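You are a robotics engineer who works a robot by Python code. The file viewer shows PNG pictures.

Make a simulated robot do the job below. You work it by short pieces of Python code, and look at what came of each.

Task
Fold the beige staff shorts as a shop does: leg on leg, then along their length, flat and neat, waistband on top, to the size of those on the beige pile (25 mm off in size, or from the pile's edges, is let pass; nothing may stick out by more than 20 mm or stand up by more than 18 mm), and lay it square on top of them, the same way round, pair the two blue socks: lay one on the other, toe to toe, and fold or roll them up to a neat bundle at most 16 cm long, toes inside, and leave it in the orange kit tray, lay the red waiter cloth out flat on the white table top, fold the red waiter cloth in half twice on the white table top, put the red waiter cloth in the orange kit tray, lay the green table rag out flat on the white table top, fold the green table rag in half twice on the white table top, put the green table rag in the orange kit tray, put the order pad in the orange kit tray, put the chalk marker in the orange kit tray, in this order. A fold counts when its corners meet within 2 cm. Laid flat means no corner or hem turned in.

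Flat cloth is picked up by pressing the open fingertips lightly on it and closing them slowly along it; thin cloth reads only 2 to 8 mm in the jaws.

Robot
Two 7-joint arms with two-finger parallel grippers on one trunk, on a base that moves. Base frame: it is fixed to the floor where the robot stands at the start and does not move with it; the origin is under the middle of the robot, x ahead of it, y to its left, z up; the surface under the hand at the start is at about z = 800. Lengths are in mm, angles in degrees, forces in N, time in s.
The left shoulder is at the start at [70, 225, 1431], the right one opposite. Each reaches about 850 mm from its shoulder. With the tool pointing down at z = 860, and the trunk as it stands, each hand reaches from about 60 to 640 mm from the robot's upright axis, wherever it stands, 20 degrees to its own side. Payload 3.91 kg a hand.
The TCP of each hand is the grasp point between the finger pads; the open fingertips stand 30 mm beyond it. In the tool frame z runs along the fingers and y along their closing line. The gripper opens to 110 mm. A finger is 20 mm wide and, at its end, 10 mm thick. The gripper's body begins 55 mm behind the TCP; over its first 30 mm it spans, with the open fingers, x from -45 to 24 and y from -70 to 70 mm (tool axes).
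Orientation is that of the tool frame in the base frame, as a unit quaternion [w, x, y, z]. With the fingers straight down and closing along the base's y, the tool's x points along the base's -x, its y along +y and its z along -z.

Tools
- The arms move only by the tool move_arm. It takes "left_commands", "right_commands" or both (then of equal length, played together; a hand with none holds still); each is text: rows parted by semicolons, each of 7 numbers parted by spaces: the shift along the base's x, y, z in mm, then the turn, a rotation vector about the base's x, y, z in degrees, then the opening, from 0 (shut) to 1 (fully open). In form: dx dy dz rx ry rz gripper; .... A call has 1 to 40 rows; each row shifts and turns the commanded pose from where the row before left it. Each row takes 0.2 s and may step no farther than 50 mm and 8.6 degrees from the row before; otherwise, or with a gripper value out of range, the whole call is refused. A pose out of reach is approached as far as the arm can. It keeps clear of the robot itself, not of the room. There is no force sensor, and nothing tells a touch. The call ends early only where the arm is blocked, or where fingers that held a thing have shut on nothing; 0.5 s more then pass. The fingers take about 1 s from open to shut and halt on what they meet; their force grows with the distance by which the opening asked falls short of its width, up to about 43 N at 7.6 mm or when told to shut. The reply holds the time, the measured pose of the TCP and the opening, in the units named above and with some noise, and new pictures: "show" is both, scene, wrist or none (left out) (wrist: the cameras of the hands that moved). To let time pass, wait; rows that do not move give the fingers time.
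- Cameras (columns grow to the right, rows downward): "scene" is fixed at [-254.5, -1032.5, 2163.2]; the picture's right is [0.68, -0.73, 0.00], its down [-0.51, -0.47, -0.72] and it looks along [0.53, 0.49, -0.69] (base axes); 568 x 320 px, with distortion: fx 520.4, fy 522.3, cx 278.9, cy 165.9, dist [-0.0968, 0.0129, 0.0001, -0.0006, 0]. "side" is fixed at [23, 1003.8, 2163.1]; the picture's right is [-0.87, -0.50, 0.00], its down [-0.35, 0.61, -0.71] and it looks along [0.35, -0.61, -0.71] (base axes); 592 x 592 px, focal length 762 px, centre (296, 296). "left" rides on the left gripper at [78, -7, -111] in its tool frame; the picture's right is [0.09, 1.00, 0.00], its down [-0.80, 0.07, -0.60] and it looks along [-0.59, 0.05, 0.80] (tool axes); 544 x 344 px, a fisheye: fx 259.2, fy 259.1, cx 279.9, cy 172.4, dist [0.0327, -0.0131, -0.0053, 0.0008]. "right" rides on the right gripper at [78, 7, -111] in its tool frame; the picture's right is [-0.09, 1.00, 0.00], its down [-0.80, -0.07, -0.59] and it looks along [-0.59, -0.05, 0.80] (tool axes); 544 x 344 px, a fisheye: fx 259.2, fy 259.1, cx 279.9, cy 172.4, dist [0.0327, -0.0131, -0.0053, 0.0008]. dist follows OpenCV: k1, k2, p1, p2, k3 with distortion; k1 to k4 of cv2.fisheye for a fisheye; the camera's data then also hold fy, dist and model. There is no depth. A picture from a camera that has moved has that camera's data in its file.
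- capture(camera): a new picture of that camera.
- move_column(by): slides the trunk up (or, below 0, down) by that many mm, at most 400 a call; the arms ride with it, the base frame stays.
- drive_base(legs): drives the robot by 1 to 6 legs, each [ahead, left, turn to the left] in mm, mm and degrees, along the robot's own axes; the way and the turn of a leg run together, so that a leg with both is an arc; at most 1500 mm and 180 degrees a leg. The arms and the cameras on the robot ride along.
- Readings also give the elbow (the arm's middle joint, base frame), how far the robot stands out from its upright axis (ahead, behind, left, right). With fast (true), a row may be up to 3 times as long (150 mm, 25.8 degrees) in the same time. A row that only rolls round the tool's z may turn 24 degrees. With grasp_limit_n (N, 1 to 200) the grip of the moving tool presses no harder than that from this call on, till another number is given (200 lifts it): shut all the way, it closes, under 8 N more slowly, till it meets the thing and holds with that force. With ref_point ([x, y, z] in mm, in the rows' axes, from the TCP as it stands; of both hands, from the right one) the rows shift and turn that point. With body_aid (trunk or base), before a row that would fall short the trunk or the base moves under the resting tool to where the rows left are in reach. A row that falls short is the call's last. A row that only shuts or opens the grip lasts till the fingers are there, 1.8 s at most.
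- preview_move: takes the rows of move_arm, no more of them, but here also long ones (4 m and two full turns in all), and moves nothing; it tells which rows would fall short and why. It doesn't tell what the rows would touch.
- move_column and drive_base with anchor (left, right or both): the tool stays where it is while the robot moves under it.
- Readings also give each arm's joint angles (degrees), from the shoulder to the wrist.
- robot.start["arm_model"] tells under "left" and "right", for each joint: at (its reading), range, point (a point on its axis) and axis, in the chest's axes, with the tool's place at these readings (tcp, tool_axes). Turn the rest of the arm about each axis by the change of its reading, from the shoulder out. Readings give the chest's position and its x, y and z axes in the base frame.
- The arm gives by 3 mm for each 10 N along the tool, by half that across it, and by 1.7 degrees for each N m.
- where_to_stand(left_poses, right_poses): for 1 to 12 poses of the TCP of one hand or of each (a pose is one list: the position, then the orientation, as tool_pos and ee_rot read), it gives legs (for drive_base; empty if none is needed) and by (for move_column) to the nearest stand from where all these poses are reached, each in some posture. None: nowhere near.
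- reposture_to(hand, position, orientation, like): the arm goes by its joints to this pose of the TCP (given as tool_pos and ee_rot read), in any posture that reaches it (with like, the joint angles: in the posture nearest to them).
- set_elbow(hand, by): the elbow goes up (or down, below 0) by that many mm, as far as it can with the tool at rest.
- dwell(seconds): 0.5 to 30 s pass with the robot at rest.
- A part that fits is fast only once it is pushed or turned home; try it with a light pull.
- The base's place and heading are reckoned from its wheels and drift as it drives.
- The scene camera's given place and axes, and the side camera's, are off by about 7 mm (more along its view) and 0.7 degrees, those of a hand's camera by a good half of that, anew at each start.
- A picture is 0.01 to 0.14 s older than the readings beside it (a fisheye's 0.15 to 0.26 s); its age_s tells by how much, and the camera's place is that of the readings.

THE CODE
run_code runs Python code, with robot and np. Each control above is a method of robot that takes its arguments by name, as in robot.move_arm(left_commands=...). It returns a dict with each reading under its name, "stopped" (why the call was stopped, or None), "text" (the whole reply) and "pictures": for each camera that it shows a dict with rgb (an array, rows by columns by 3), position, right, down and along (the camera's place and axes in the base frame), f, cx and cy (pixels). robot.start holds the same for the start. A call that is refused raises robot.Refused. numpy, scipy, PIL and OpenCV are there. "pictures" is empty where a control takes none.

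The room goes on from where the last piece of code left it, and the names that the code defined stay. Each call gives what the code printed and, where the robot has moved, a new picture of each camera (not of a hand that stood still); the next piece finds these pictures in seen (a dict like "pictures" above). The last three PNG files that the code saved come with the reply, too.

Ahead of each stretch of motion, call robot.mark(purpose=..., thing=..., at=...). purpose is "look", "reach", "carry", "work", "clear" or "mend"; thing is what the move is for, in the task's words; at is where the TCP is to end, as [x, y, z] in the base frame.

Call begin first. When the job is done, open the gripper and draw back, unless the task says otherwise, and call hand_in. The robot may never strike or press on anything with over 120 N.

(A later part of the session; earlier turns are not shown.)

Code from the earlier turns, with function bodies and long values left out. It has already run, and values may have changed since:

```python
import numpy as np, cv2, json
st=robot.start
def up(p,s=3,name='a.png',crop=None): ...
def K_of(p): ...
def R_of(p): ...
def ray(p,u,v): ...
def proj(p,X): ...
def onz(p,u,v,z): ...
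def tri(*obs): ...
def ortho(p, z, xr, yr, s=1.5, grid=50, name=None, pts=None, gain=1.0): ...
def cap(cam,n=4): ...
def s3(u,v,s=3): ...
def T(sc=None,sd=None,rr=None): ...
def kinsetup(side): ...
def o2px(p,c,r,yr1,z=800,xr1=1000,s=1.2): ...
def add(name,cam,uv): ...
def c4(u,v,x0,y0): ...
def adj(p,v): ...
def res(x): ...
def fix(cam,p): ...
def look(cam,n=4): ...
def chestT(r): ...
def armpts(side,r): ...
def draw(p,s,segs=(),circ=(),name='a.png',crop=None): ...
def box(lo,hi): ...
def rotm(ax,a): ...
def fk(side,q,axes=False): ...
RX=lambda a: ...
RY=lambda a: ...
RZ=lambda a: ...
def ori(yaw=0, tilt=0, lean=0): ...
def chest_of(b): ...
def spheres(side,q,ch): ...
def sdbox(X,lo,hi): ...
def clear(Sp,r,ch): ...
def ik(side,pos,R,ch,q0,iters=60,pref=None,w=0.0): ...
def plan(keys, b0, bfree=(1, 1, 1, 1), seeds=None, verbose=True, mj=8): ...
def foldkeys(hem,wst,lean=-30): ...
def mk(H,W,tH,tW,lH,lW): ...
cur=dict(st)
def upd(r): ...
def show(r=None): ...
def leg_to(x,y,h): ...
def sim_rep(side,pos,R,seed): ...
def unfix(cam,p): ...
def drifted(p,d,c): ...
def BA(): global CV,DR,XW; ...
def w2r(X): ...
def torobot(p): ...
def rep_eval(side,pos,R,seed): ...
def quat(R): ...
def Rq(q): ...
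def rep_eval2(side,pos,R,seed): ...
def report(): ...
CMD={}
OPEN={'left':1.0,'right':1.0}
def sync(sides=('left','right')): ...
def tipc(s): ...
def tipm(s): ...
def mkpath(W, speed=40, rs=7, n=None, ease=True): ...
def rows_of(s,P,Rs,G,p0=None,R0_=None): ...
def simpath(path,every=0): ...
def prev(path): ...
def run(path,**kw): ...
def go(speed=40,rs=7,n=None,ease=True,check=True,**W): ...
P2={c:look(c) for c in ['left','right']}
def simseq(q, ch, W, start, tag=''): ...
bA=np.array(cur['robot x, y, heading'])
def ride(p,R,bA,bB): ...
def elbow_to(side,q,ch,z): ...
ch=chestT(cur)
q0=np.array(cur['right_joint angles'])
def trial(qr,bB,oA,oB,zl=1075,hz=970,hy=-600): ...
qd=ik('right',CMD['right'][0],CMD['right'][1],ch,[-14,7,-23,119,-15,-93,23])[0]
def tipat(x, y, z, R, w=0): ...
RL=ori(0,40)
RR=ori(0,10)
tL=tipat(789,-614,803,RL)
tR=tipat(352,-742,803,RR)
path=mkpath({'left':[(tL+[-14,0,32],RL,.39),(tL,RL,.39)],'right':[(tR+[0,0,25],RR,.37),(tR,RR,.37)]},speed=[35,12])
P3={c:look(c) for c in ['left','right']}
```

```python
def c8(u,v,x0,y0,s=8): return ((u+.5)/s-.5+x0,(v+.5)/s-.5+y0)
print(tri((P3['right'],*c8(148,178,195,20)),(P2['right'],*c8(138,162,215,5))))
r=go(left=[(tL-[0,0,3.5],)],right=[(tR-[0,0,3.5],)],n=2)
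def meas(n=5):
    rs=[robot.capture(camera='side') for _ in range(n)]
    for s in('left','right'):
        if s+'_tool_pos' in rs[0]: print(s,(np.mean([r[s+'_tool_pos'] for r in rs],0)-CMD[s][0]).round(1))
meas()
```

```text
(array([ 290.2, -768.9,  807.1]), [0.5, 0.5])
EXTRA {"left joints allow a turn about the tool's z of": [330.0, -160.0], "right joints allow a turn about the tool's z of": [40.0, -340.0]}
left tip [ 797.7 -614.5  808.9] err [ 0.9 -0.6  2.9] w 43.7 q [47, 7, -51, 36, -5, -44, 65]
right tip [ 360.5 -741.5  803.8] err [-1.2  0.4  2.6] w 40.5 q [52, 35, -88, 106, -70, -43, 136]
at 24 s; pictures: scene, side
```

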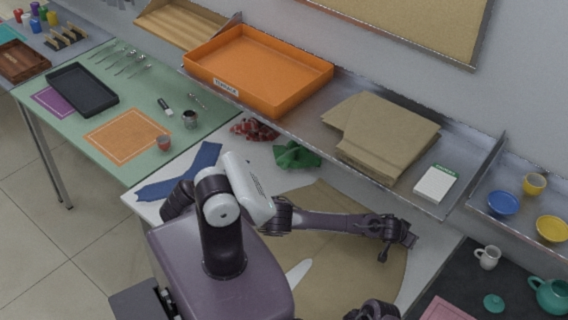

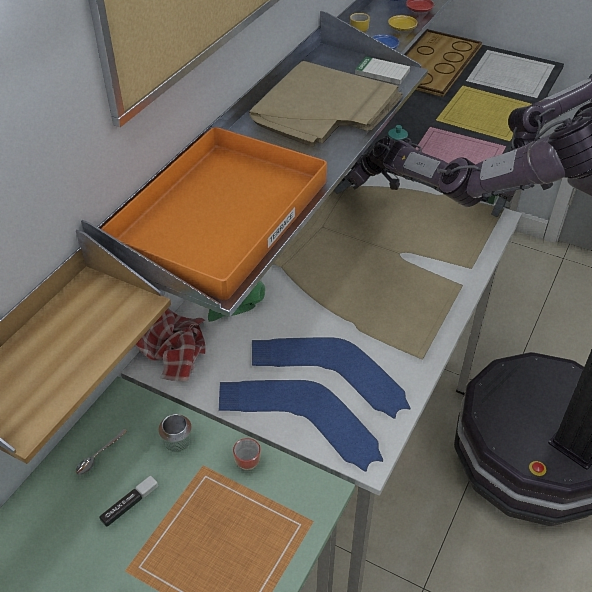

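```python
_run0=run
def run(path,**kw):
    N=len(next(iter(path.values()))[0])
    for a in range(0,N,40):
        sub={s:tuple(x[a:a+40] for x in path[s]) for s in path}
        r=upd(robot.move_arm(**{s+'_commands':rows_of(s,*sub[s]) for s in sub},**kw))
        for s in sub: CMD[s]=(sub[s][0][-1].copy(),sub[s][1][-1].copy()); OPEN[s]=float(sub[s][2][-1])
        extra={k:v for k,v in r.items() if k not in st and k!='pictures' and 'joints allow' not in k}
        if extra: print('EXTRA',extra)
        if r.get('stopped') or any(np.linalg.norm(np.array(cur[s+'_tool_pos'])-CMD[s][0])>12 for s in sub):
            print('!!! off target',r['text']); sync(list(sub)); r['bad']=True; break
    for s in path: print(s,'tip',tipm(s).round(1),'err',(np.array(cur[s+'_tool_pos'])-CMD[s][0]).round(1),'w',cur[s+'_grip_width'],'q',np.round(cur[s+'_joint angles']).astype(int).tolist())
    return r
def pinch(sides,n=7,dz=0.8,to=0.0,shift=None,**kw):
    path={}
    for s in sides:
        p,R=CMD[s]; f=np.arange(1,n+1)/n; G=OPEN[s]+(to-OPEN[s])*f
        d=np.array([0,0,dz],float)+(np.array(shift[s],float) if shift and s in shift else 0)
        P=p+np.outer(f,d)
        path[s]=(np.vstack([P,P[-1],P[-1]]),np.array([R]*(n+2)),np.r_[G,to,to])
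    return run(path,**kw)
robot.mark(purpose='work',thing='beige staff shorts',at=list(CMD['right'][0]))
r=pinch(['left','right'],n=7,dz=1.2)
P4={c:look(c) for c in ['left','right']}
up(P4['right'],6,'a.png',crop=(170,40,420,230)); up(P4['left'],6,'b.png',crop=(150,40,400,230))
```

```text
left tip [ 797.6 -615.5  809.4] err [ 0.8 -1.3  2.1] w 7.8 q [47, 7, -51, 37, -5, -44, 65]
right tip [ 361.1 -741.2  804.1] err [-0.7  0.7  1.6] w 7.3 q [52, 35, -88, 107, -70, -43, 136]
at 34 s; pictures: scene, right, left, side, a.png, b.png
```

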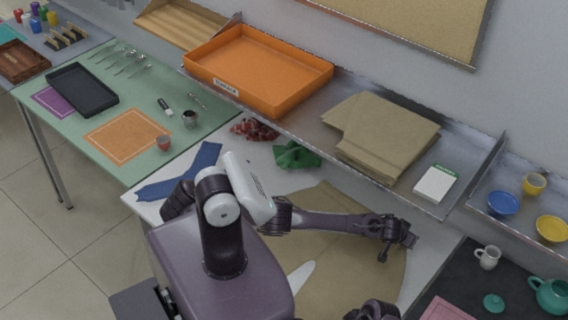

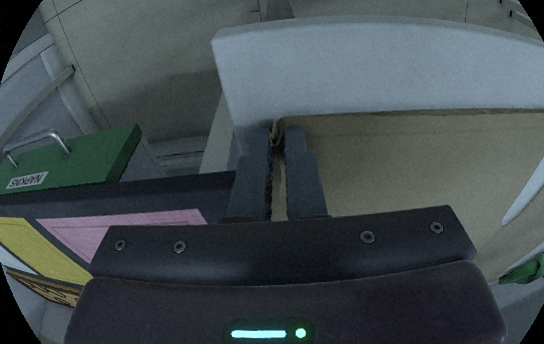

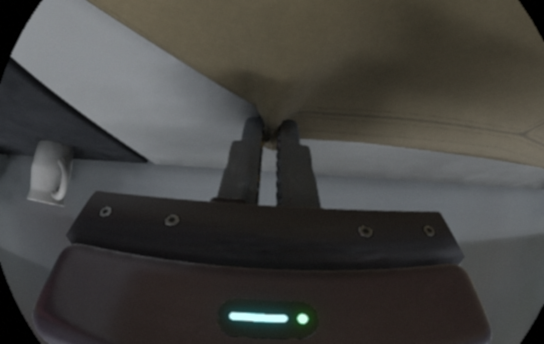

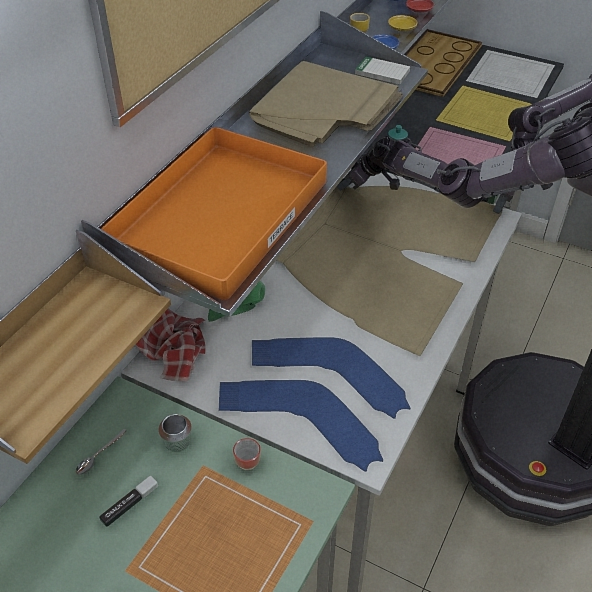

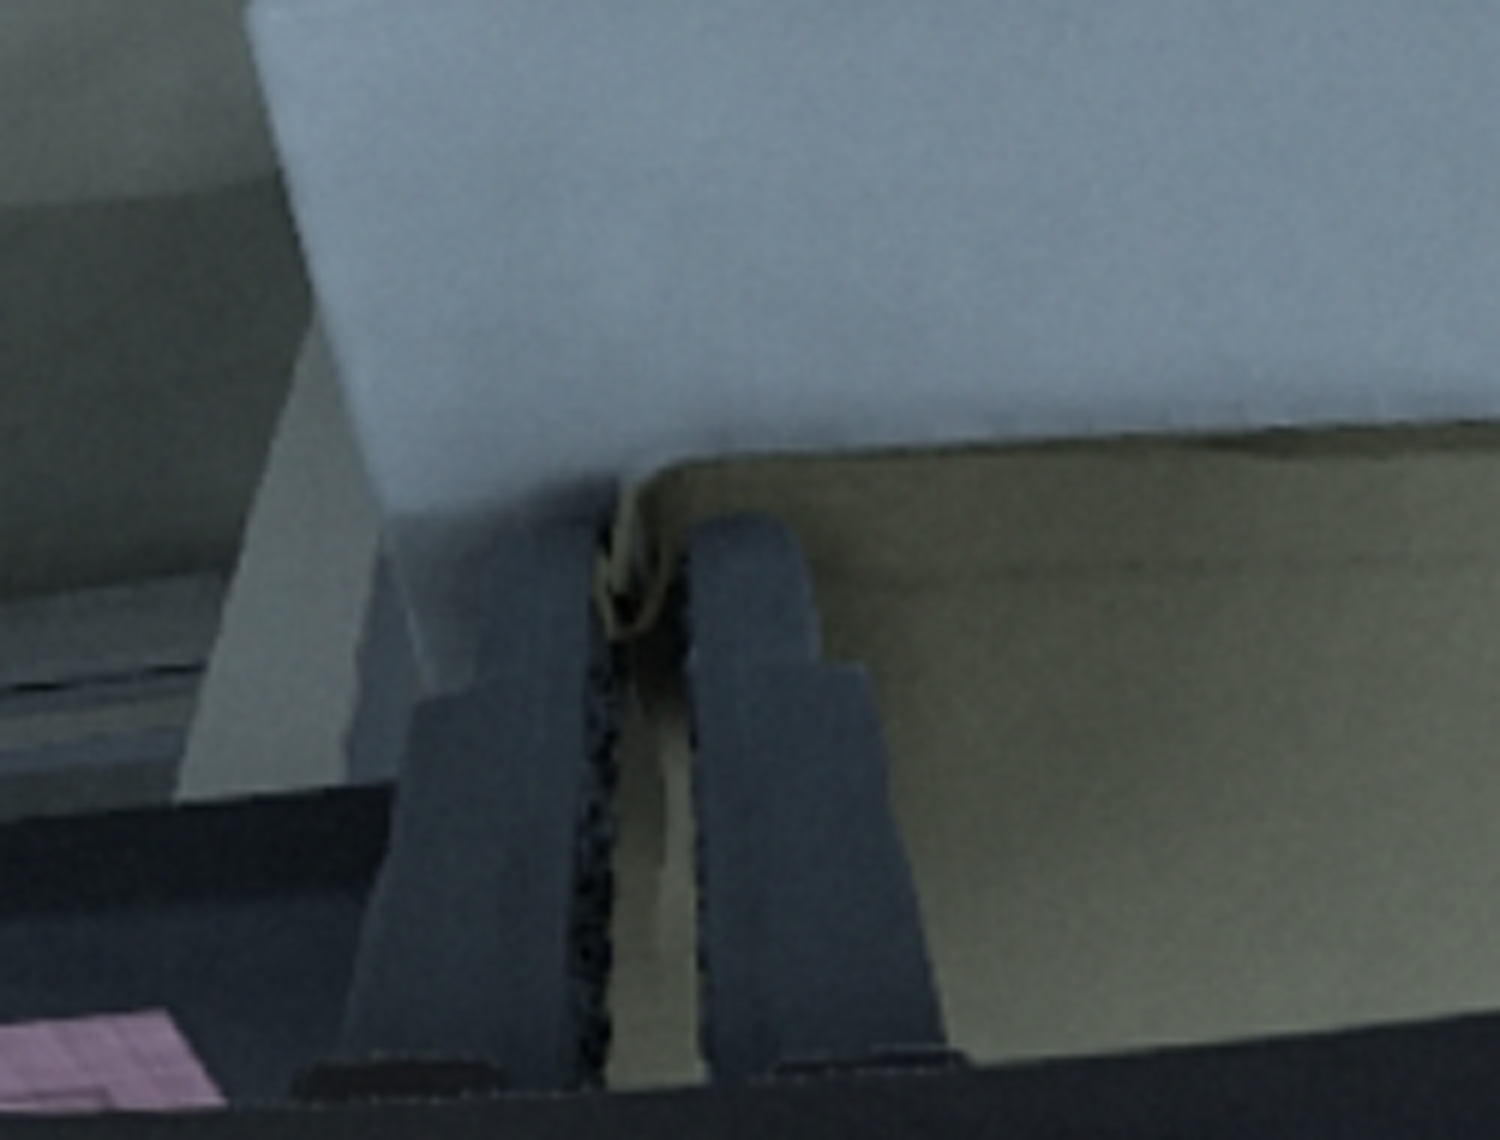

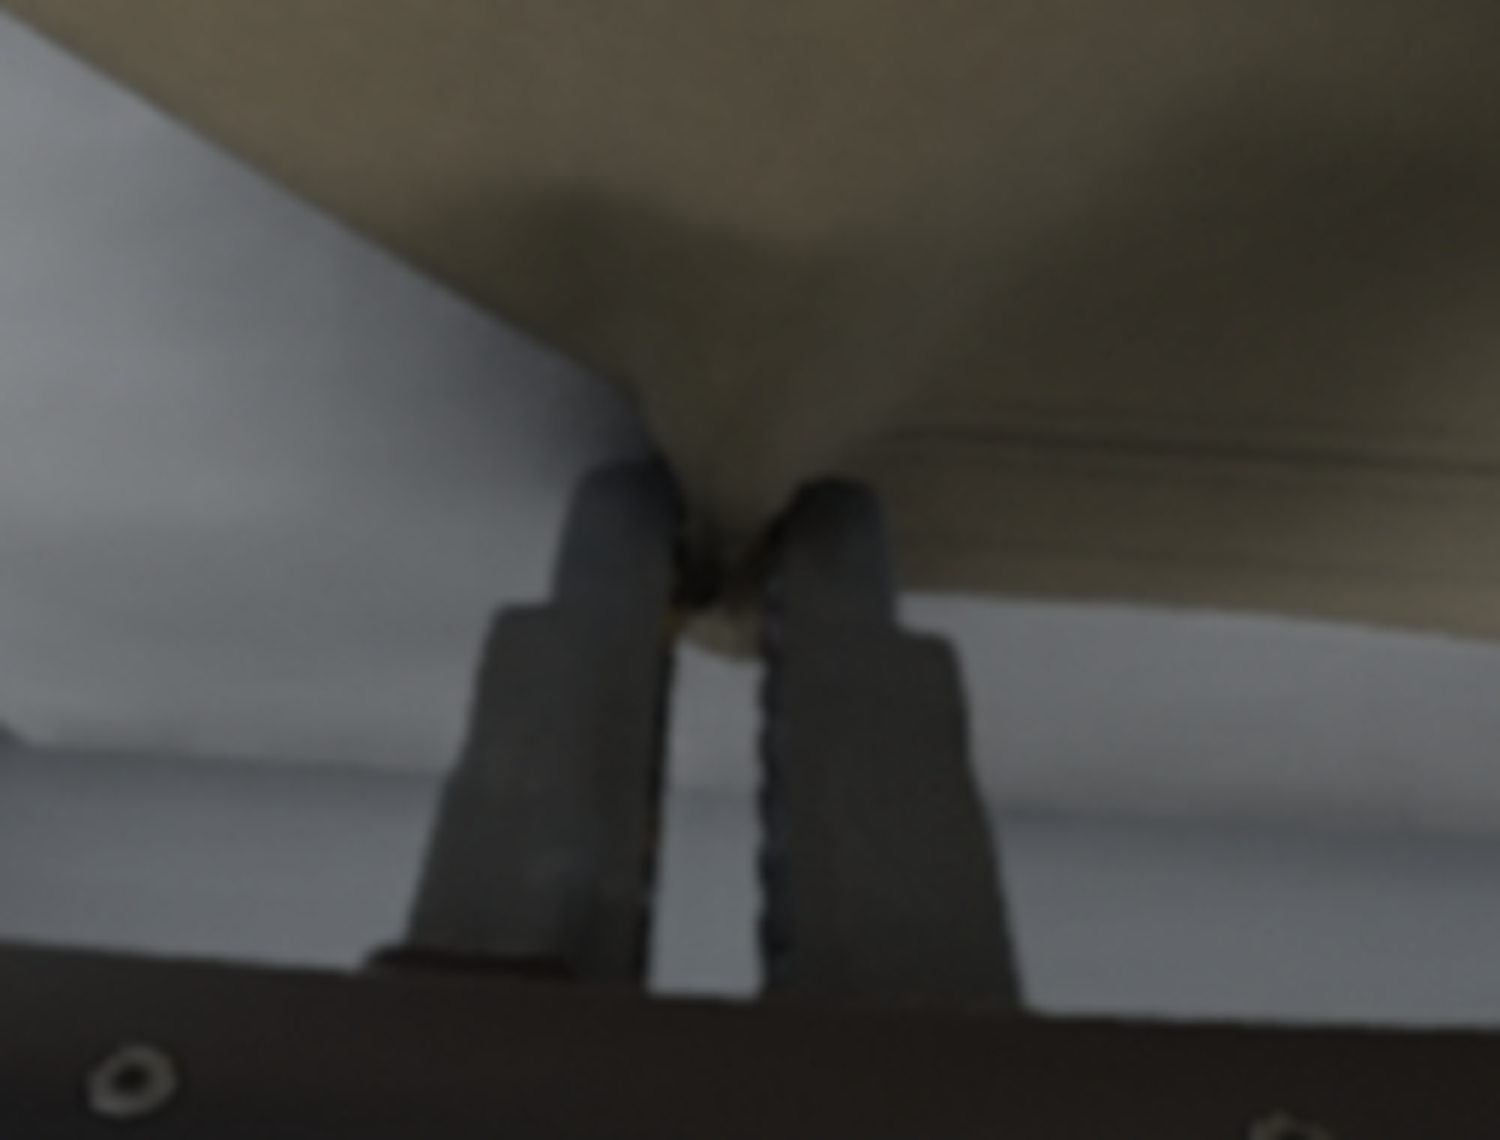

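```python
path=mkpath({'left':[((796,-592,858),ori(0,44)),((794,-545,905),ori(0,52))],'right':[((358,-692,888),ori(0,20,12)),((354,-605,968),ori(0,30,24))]},speed=22,rs=5)
simpath(path); pr=prev(path)
if 'every row' in pr['text']:
    robot.mark(purpose='work',thing='beige staff shorts',at=list(path['right'][0][-1])); r=run(path); report()
```

```text
sim N 12 arms 185 | left shelf,table,wall,body [ 49  42 114  99] err 0 q [ 39.  28. -52.  71.  -0. -52.  66.] | right shelf,table,wall,body [213  86 510  65] err 0 q [ 51.  35. -80. 134. -61. -53. 151.]
preview: every row is in reach
left tip [ 794.1 -544.7  903.7] err [ 0.2  0.4 -1.2] w 2.7 q [39, 29, -52, 73, -1, -53, 67]
right tip [ 353.5 -604.9  967.2] err [-0.4 -0.  -0.8] w 6.5 q [52, 35, -81, 135, -61, -54, 152]
left shelf,table,wall,body [47, 99, 127, 99] elbow [365.0, -291.0, 1097.0]
right shelf,table,wall,body [261, 99, 552, 60] elbow [189.0, -1007.0, 1143.0]
arms 189
at 37 s; pictures: scene, right, left, side
```

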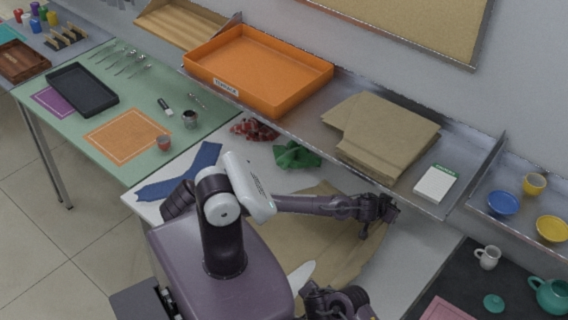

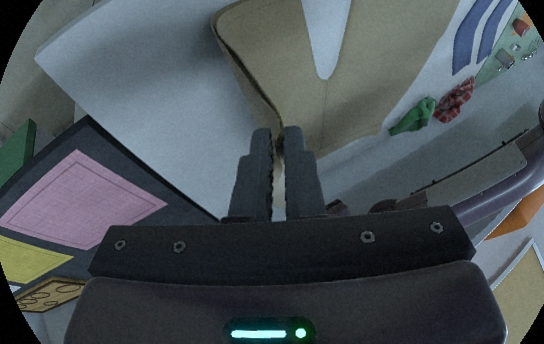

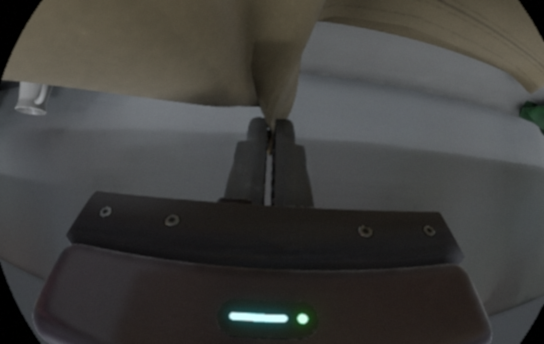

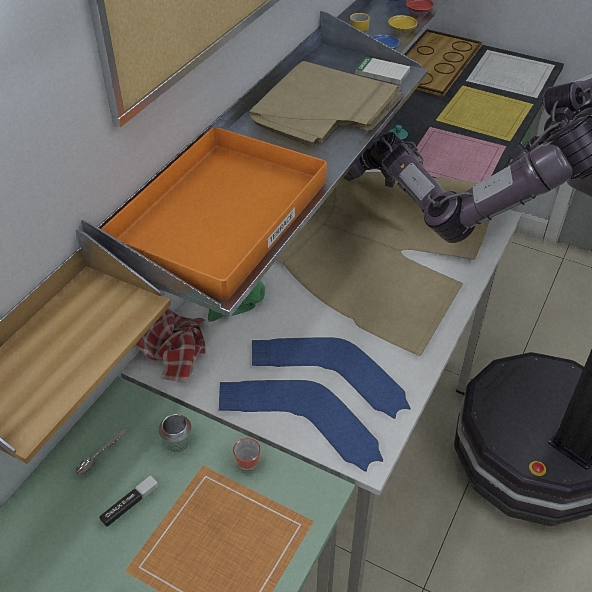

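```python
P5={c:look(c) for c in ['left','right','side','scene']}
up(P5['left'],6,'a.png',crop=(150,0,400,200)); up(P5['side'],6,'b.png',crop=(270,130,520,370)); up(P5['scene'],6,'c.png',crop=(240,160,440,320))
```

```text
at 37 s; pictures: a.png, b.png, c.png
```

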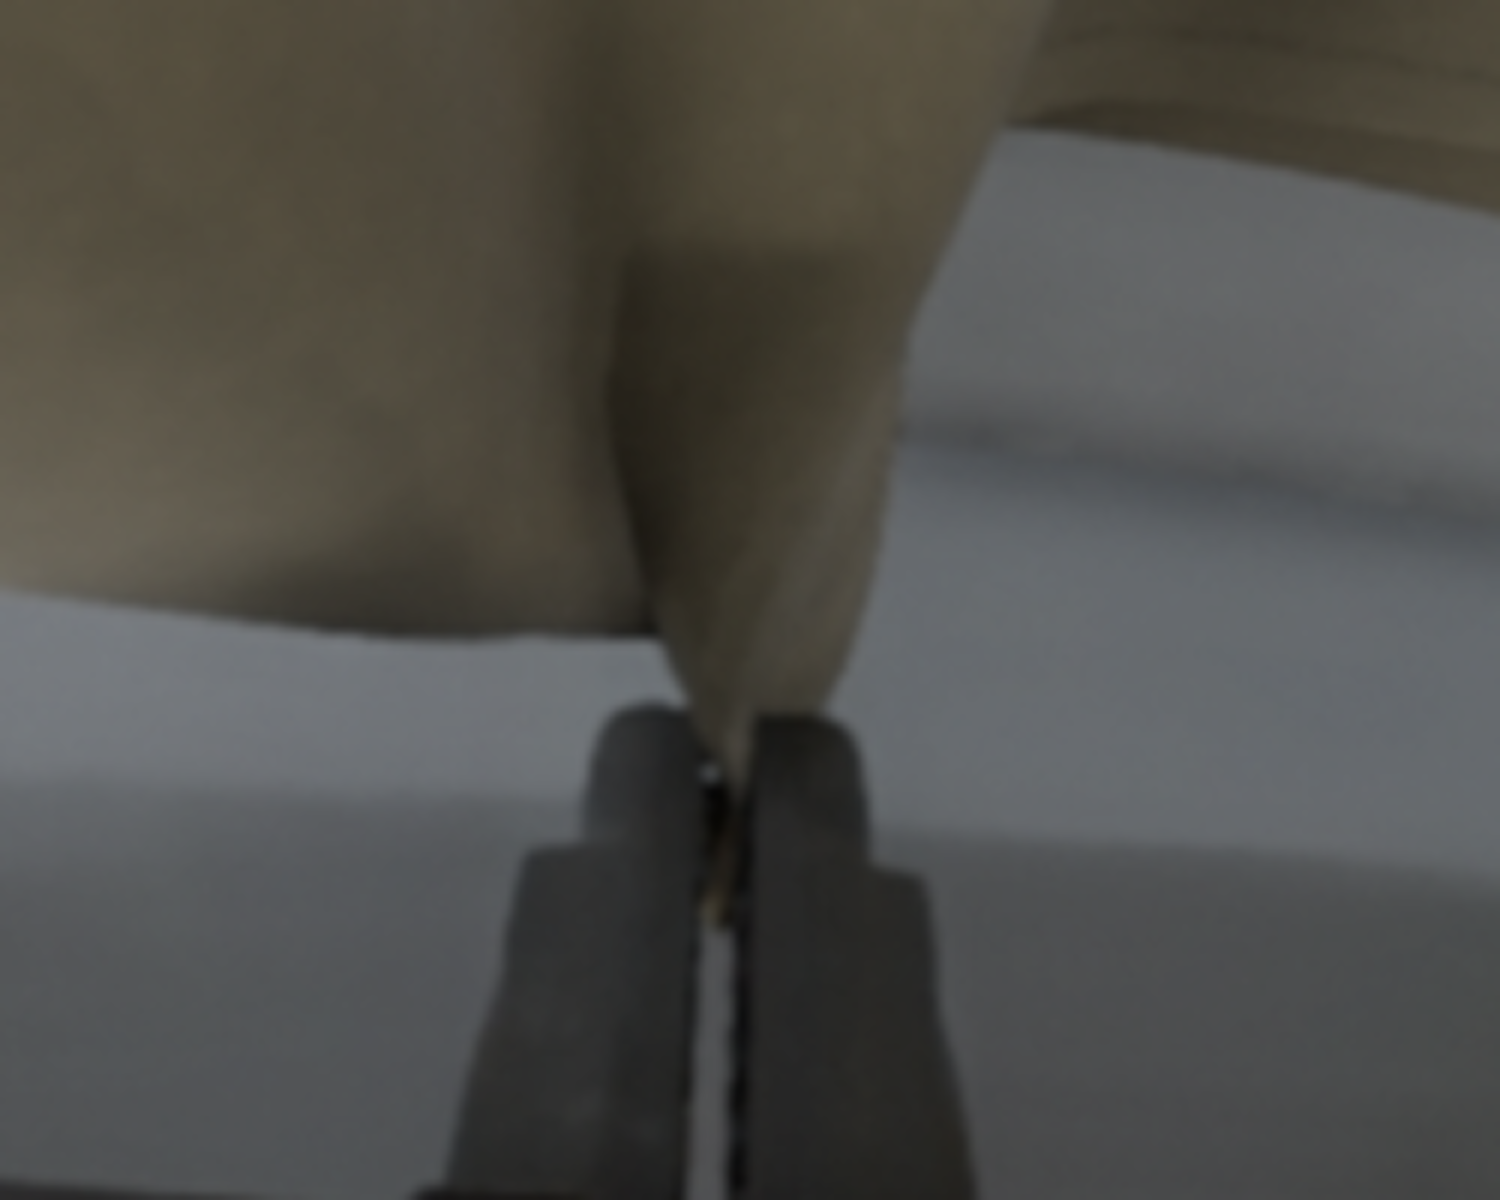

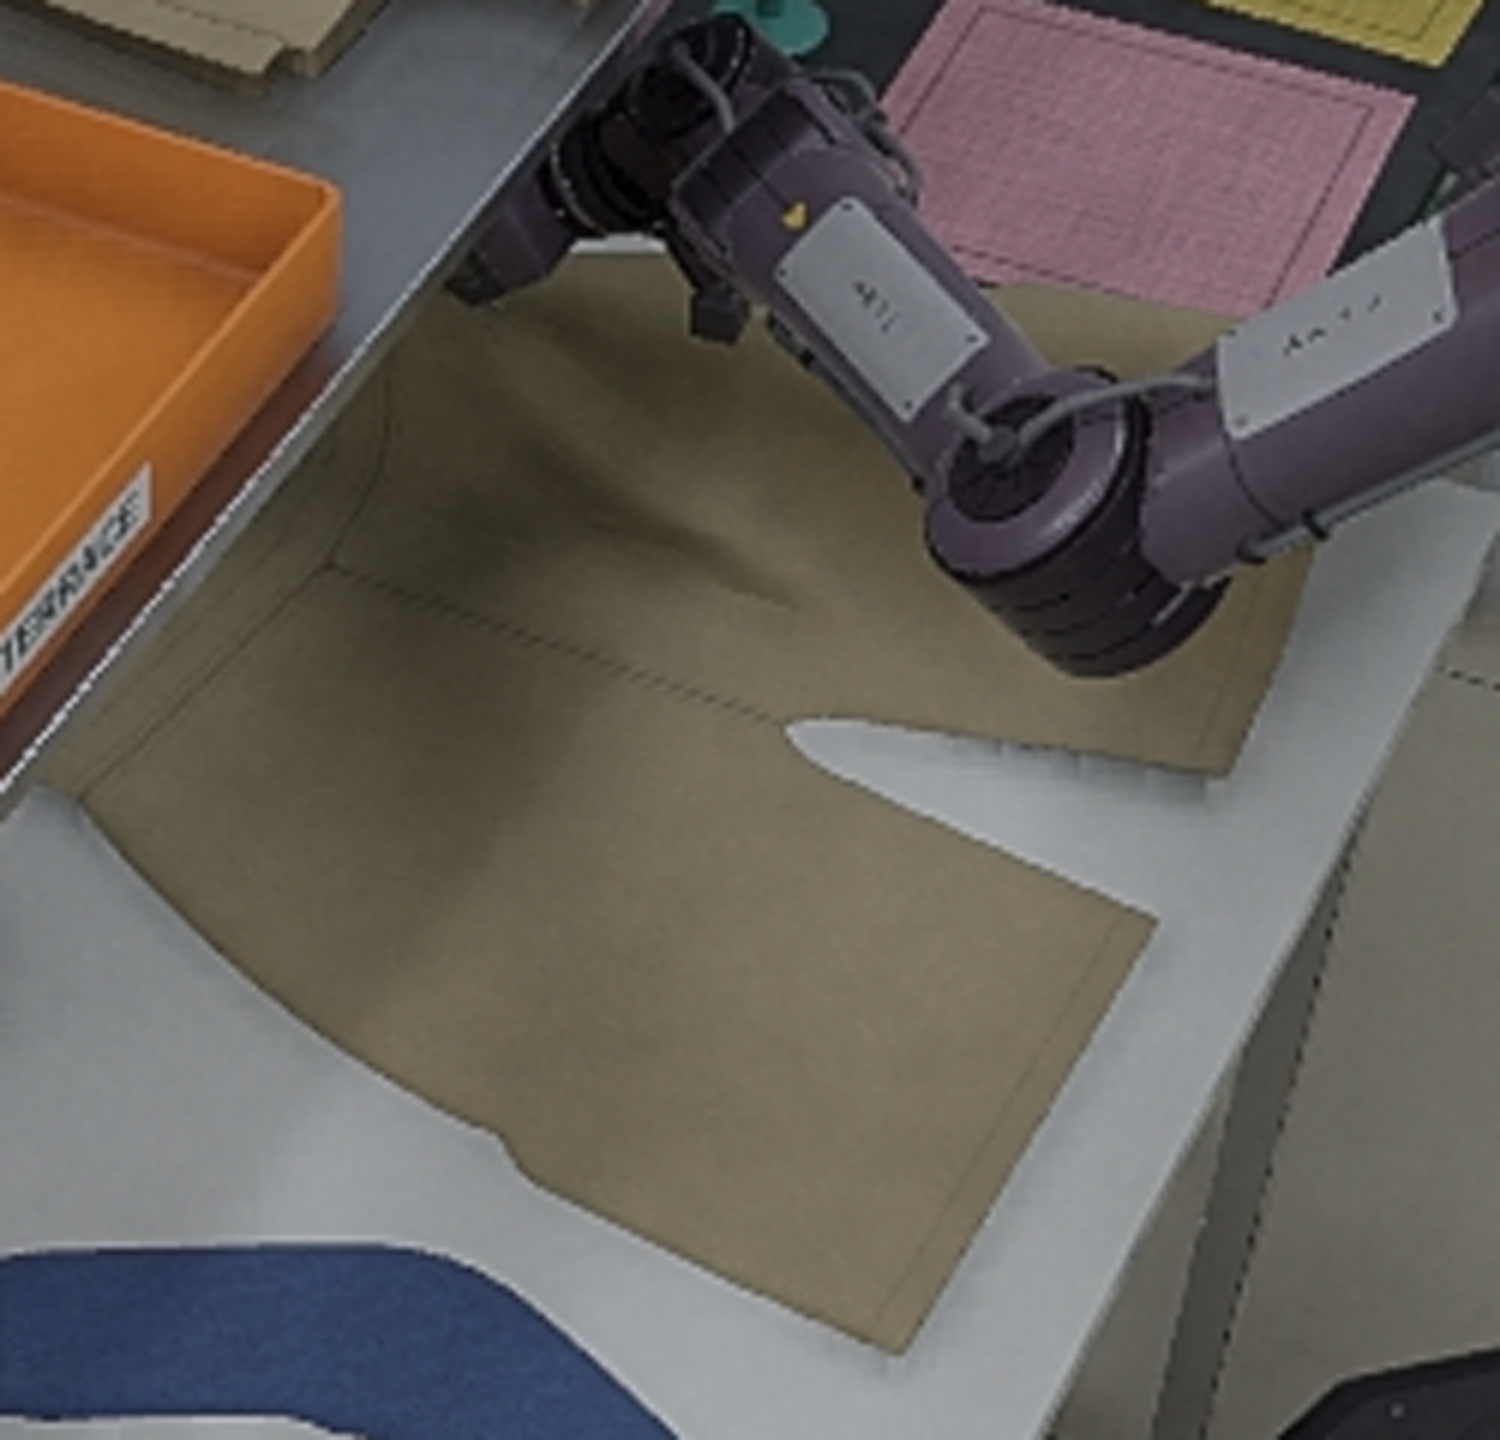

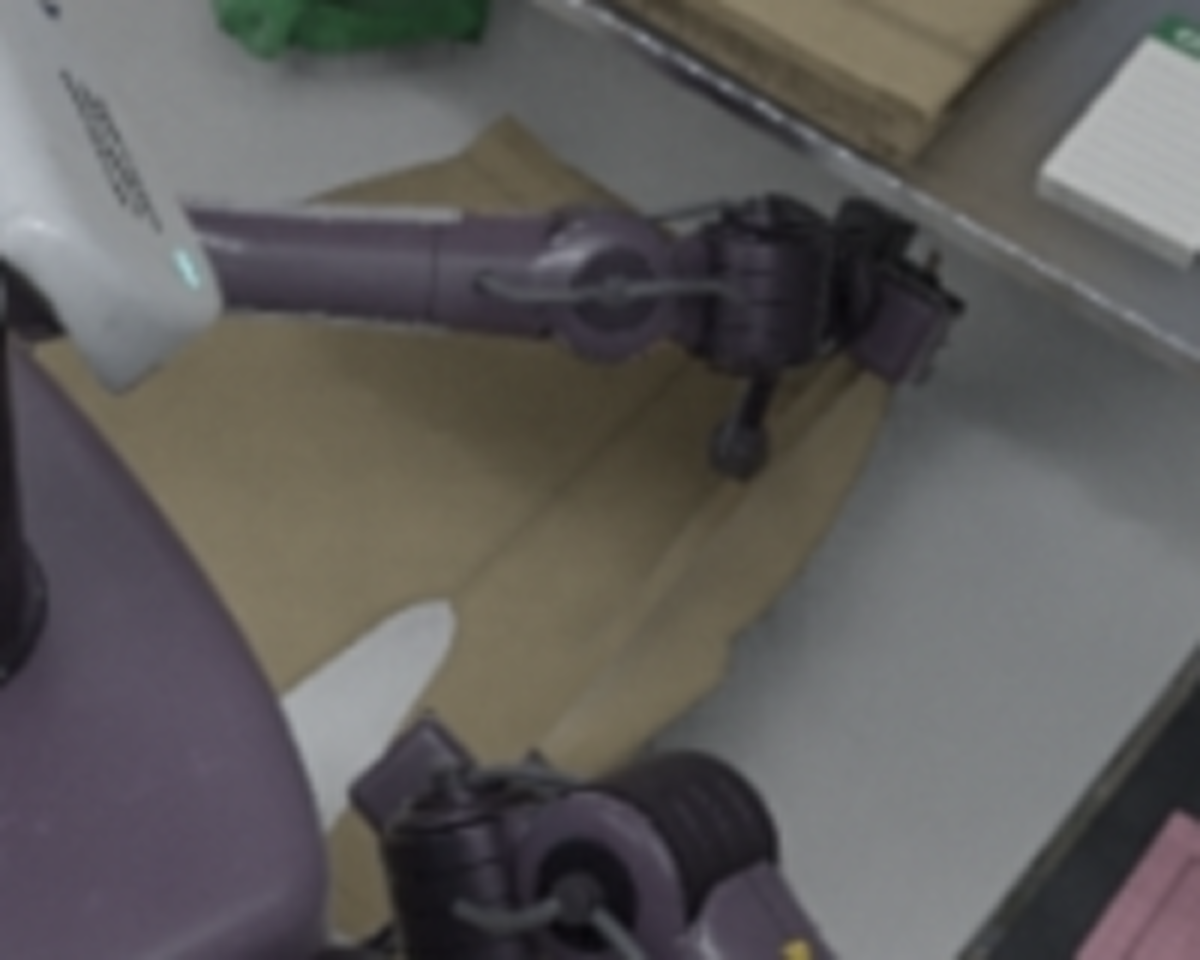

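```python
ch=chestT(cur); bA=np.array(cur['robot x, y, heading'])
def trial(o1,oB,hz=1045,hy=-575,bB=np.array([30,-330,-21.])):
    q={s:np.array(cur[s+'_joint angles']) for s in('left','right')}
    start={s:(tipc(s),CMD[s][1]) for s in q}
    q,last=simseq(q,ch,{'left':[((792,-520,940),ori(0,62,-5))],'right':[((358,hy,hz),o1)]},start,'A')
    last={s:ride(*last[s],bA,bB) for s in last}; chB=ride(*ch,bA,bB); print([last[s][0].round(0) for s in last])
    q,last=simseq(q,chB,{'left':[((792,-315,870),ori(0,50,-15)),((792,-285,820),ori(0,42,-20))],'right':[((350,-250,950),oB[0]),((348,-175,820),oB[1])]},last,'B')
for o1 in [(0,30,24),(0,15,24),(0,10,35),(0,0,35),(0,20,10),(15,15,25)]:
    print(o1); trial(ori(*o1),[ori(0,20,15),ori(0,18,0)],bB=np.array([30,-330,-23.]))
```

```text
(0, 30, 24)
A arms 179 | left [ 51  99 126  99] err 0 mj 53 q [ 37.  37. -57.  81.  12. -48.  68.] | right [242  99 540  56] err 15 mj 0 q [ 58.  23. -69. 136. -84. -46. 172.]
[array([ 795., -376.,  940.]), array([ 358., -378., 1045.])]
B arms 64 | left [ 58  41 119  99] err 0 mj 60 q [ 27.  38. -37.  67. -17. -28.  87.] | right [228  92 528  -3] err 15 mj 0 q [ 28. -23. -86.  67. -60. -78. 125.]
(0, 15, 24)
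A arms 172 | left [ 51  99 126  99] err 0 mj 53 q [ 37.  37. -57.  81.  12. -48.  68.] | right [215  99 517  63] err 7 mj 0 q [ 68.  22. -70. 127. -84. -21. 172.]
[array([ 795., -376.,  940.]), array([ 358., -378., 1045.])]
B arms 64 | left [ 58  41 119  99] err 0 mj 60 q [ 27.  38. -37.  67. -17. -28.  87.] | right [220  92 523  -3] err 9 mj 0 q [ 28. -23. -86.  67. -60. -78. 125.]
(0, 10, 35)
A arms 176 | left [ 51  99 126  99] err 0 mj 53 q [ 37.  37. -57.  81.  12. -48.  68.] | right [209  99 512  65] err 0 mj 8 q [ 61.  30. -64. 127. -76. -15. 162.]
[array([ 795., -376.,  940.]), array([ 358., -378., 1045.])]
B arms 64 | left [ 58  41 119  99] err 0 mj 60 q [ 27.  38. -37.  67. -17. -28.  87.] | right [217  92 520  -3] err 4 mj 0 q [ 28. -23. -86.  67. -60. -78. 125.]
(0, 0, 35)
A arms 170 | left [ 51  99 126  99] err 0 mj 53 q [ 37.  37. -57.  81.  12. -48.  68.] | right [188  99 491  69] err 0 mj 4 q [ 62.  26. -63. 119. -80.  -3. 158.]
[array([ 795., -376.,  940.]), array([ 358., -378., 1045.])]
B arms 64 | left [ 58  41 119  99] err 0 mj 60 q [ 27.  38. -37.  67. -17. -28.  87.] | right [201  92 504  -3] err 4 mj 0 q [ 28. -23. -86.  67. -60. -78. 125.]
(0, 20, 10)
A arms 161 | left [ 51  99 126  99] err 0 mj 53 q [ 37.  37. -57.  81.  12. -48.  68.] | right [203  99 506  60] err 39 mj 0 q [ 80.  17. -79. 124. -84. -21. 172.]
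[array([ 795., -376.,  940.]), array([ 358., -378., 1045.])]
B arms 64 | left [ 58  41 119  99] err 0 mj 60 q [ 27.  38. -37.  67. -17. -28.  87.] | right [217  92 519  -3] err 35 mj 0 q [ 28. -23. -86.  67. -60. -78. 125.]
(15, 15, 25)
A arms 171 | left [ 51  99 126  99] err 0 mj 53 q [ 37.  37. -57.  81.  12. -48.  68.] | right [195  99 498  66] err 0 mj 0 q [ 67.  23. -66. 124. -84. -14. 155.]
[array([ 795., -376.,  940.]), array([ 358., -378., 1045.])]
B arms 64 | left [ 58  41 119  99] err 0 mj 60 q [ 27.  38. -37.  67. -17. -28.  87.] | right [214  92 515  -3] err 4 mj 0 q [ 28. -23. -86.  67. -60. -78. 125.]
at 37 s; pictures: none, as the robot has not moved
```

```python
hA=np.array([359,-575,1045.]); wA=np.array([790,-520,940.]); hd=-28.0
off=RZ(hd-bA[2])@(wA-np.r_[bA[:2],0]); bB=np.array([790-off[0],-378-off[1],hd]); print('B',bB)
trial(ori(0,10,35),[ori(0,20,15),ori(0,18,0)],bB=bB)
path=mkpath({'left':[(wA,ori(0,62,-5))],'right':[(hA,ori(0,10,35))]},speed=25,rs=6)
simpath(path); pr=prev(path)
if 'every row' in pr['text']:
    robot.mark(purpose='work',thing='beige staff shorts',at=list(path['right'][0][-1])); r=run(path); report()
```

```text
B [  33.46254871 -265.95864695  -28.        ]
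A arms 176 | left [ 51  99 126  99] err 0 mj 53 q [ 37.  37. -57.  81.  12. -48.  68.] | right [209  99 512  65] err 0 mj 8 q [ 61.  30. -64. 127. -76. -15. 162.]
[array([ 792., -378.,  940.]), array([ 356., -342., 1045.])]
B arms 89 | left [ 59  41 119  99] err 0 mj 59 q [ 25.  36. -35.  70. -13. -34.  87.] | right [220  92 523  39] err 0 mj 0 q [  50.  -23. -103.   75.  -76.  -54.  156.]
sim N 6 arms 174 | left shelf,table,wall,body [ 50  99 125  99] err 0 q [ 37.  37. -57.  81.  12. -48.  68.] | right shelf,table,wall,body [208  99 511  64] err 0 q [ 61.  30. -64. 127. -76. -15. 162.]
preview: every row is in reach
left tip [ 790.3 -519.9  939.9] err [0.4 0.2 0.1] w 2.7 q [36, 37, -56, 82, 12, -48, 67]
right tip [ 358.  -574.3 1044.6] err [-0.9  0.7 -0.3] w 6.5 q [64, 31, -68, 128, -73, -14, 164]
left shelf,table,wall,body [49, 99, 136, 99] elbow [352.0, -249.0, 1105.0]
right shelf,table,wall,body [212, 99, 515, 94] elbow [232.0, -1000.0, 1190.1]
arms 176
at 39 s; pictures: scene, right, left, side
```

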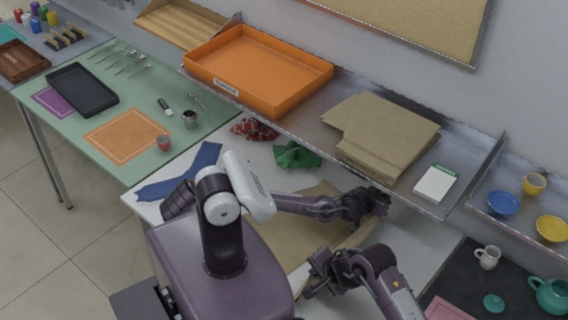

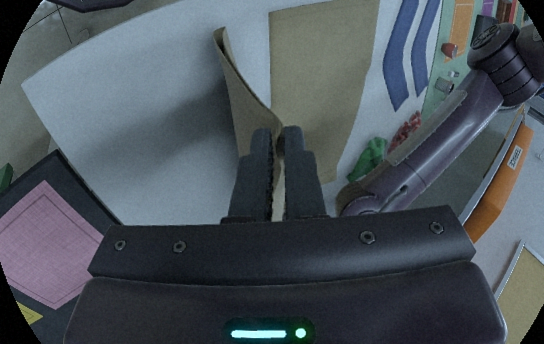

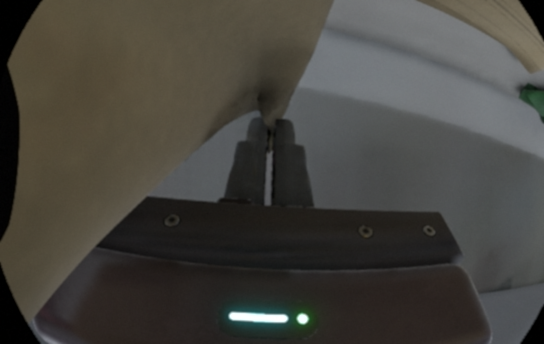

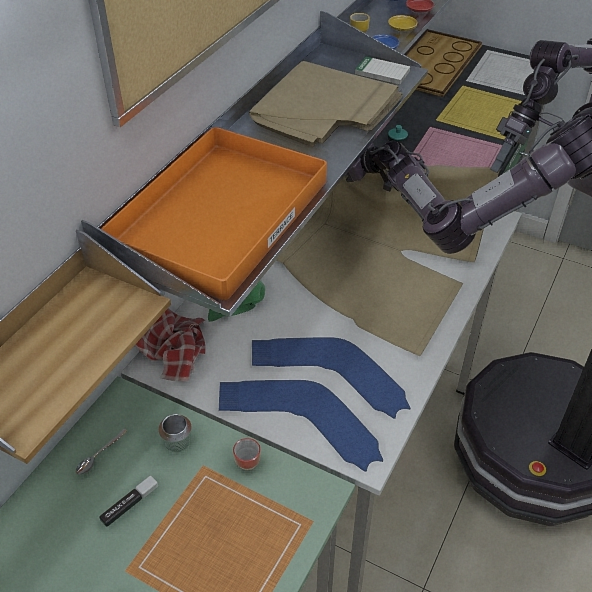

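```python
def drive(x,y,h,**kw):
    b0=np.array(cur['robot x, y, heading'])
    r=upd(robot.drive_base(legs=[leg_to(x,y,h)],**kw)); b1=np.array(cur['robot x, y, heading'])
    sync(); show(); return r
robot.mark(purpose='work',thing='beige staff shorts',at=[352,-356,1069])
r=drive(33,-268,-28); report(); print(tipm('left'),tipm('right'))
P6={c:look(c) for c in ['left','right','side','scene']}
up(P6['right'],3,'a.png'); up(P6['side'],5,'b.png',crop=(260,100,560,380)); up(P6['scene'],5,'c.png',crop=(180,120,460,320))
```

```text
left [764.0, -379.6, 953.5] w 2.7 q [35.7, 37.1, -56.0, 82.3, 12.7, -47.9, 67.2]
right [346.1, -366.9, 1068.8] w 6.3 q [64.1, 30.7, -67.8, 128.4, -73.2, -14.0, 164.3]
base [35.2, -276.4, -27.5] chest [39.4, -277.4, 1300.3] t 41.8
left shelf,table,wall,body [50, 99, 135, 99] elbow [415.0, -33.0, 1105.0]
right shelf,table,wall,body [221, 99, 524, 93] elbow [144.0, -743.0, 1190.0]
arms 176
[ 789.63548861 -386.34775504  939.45402101] [ 354.59388521 -351.4505527  1044.52720675]
at 42 s; pictures: scene, right, left, side, a.png, b.png, c.png
```

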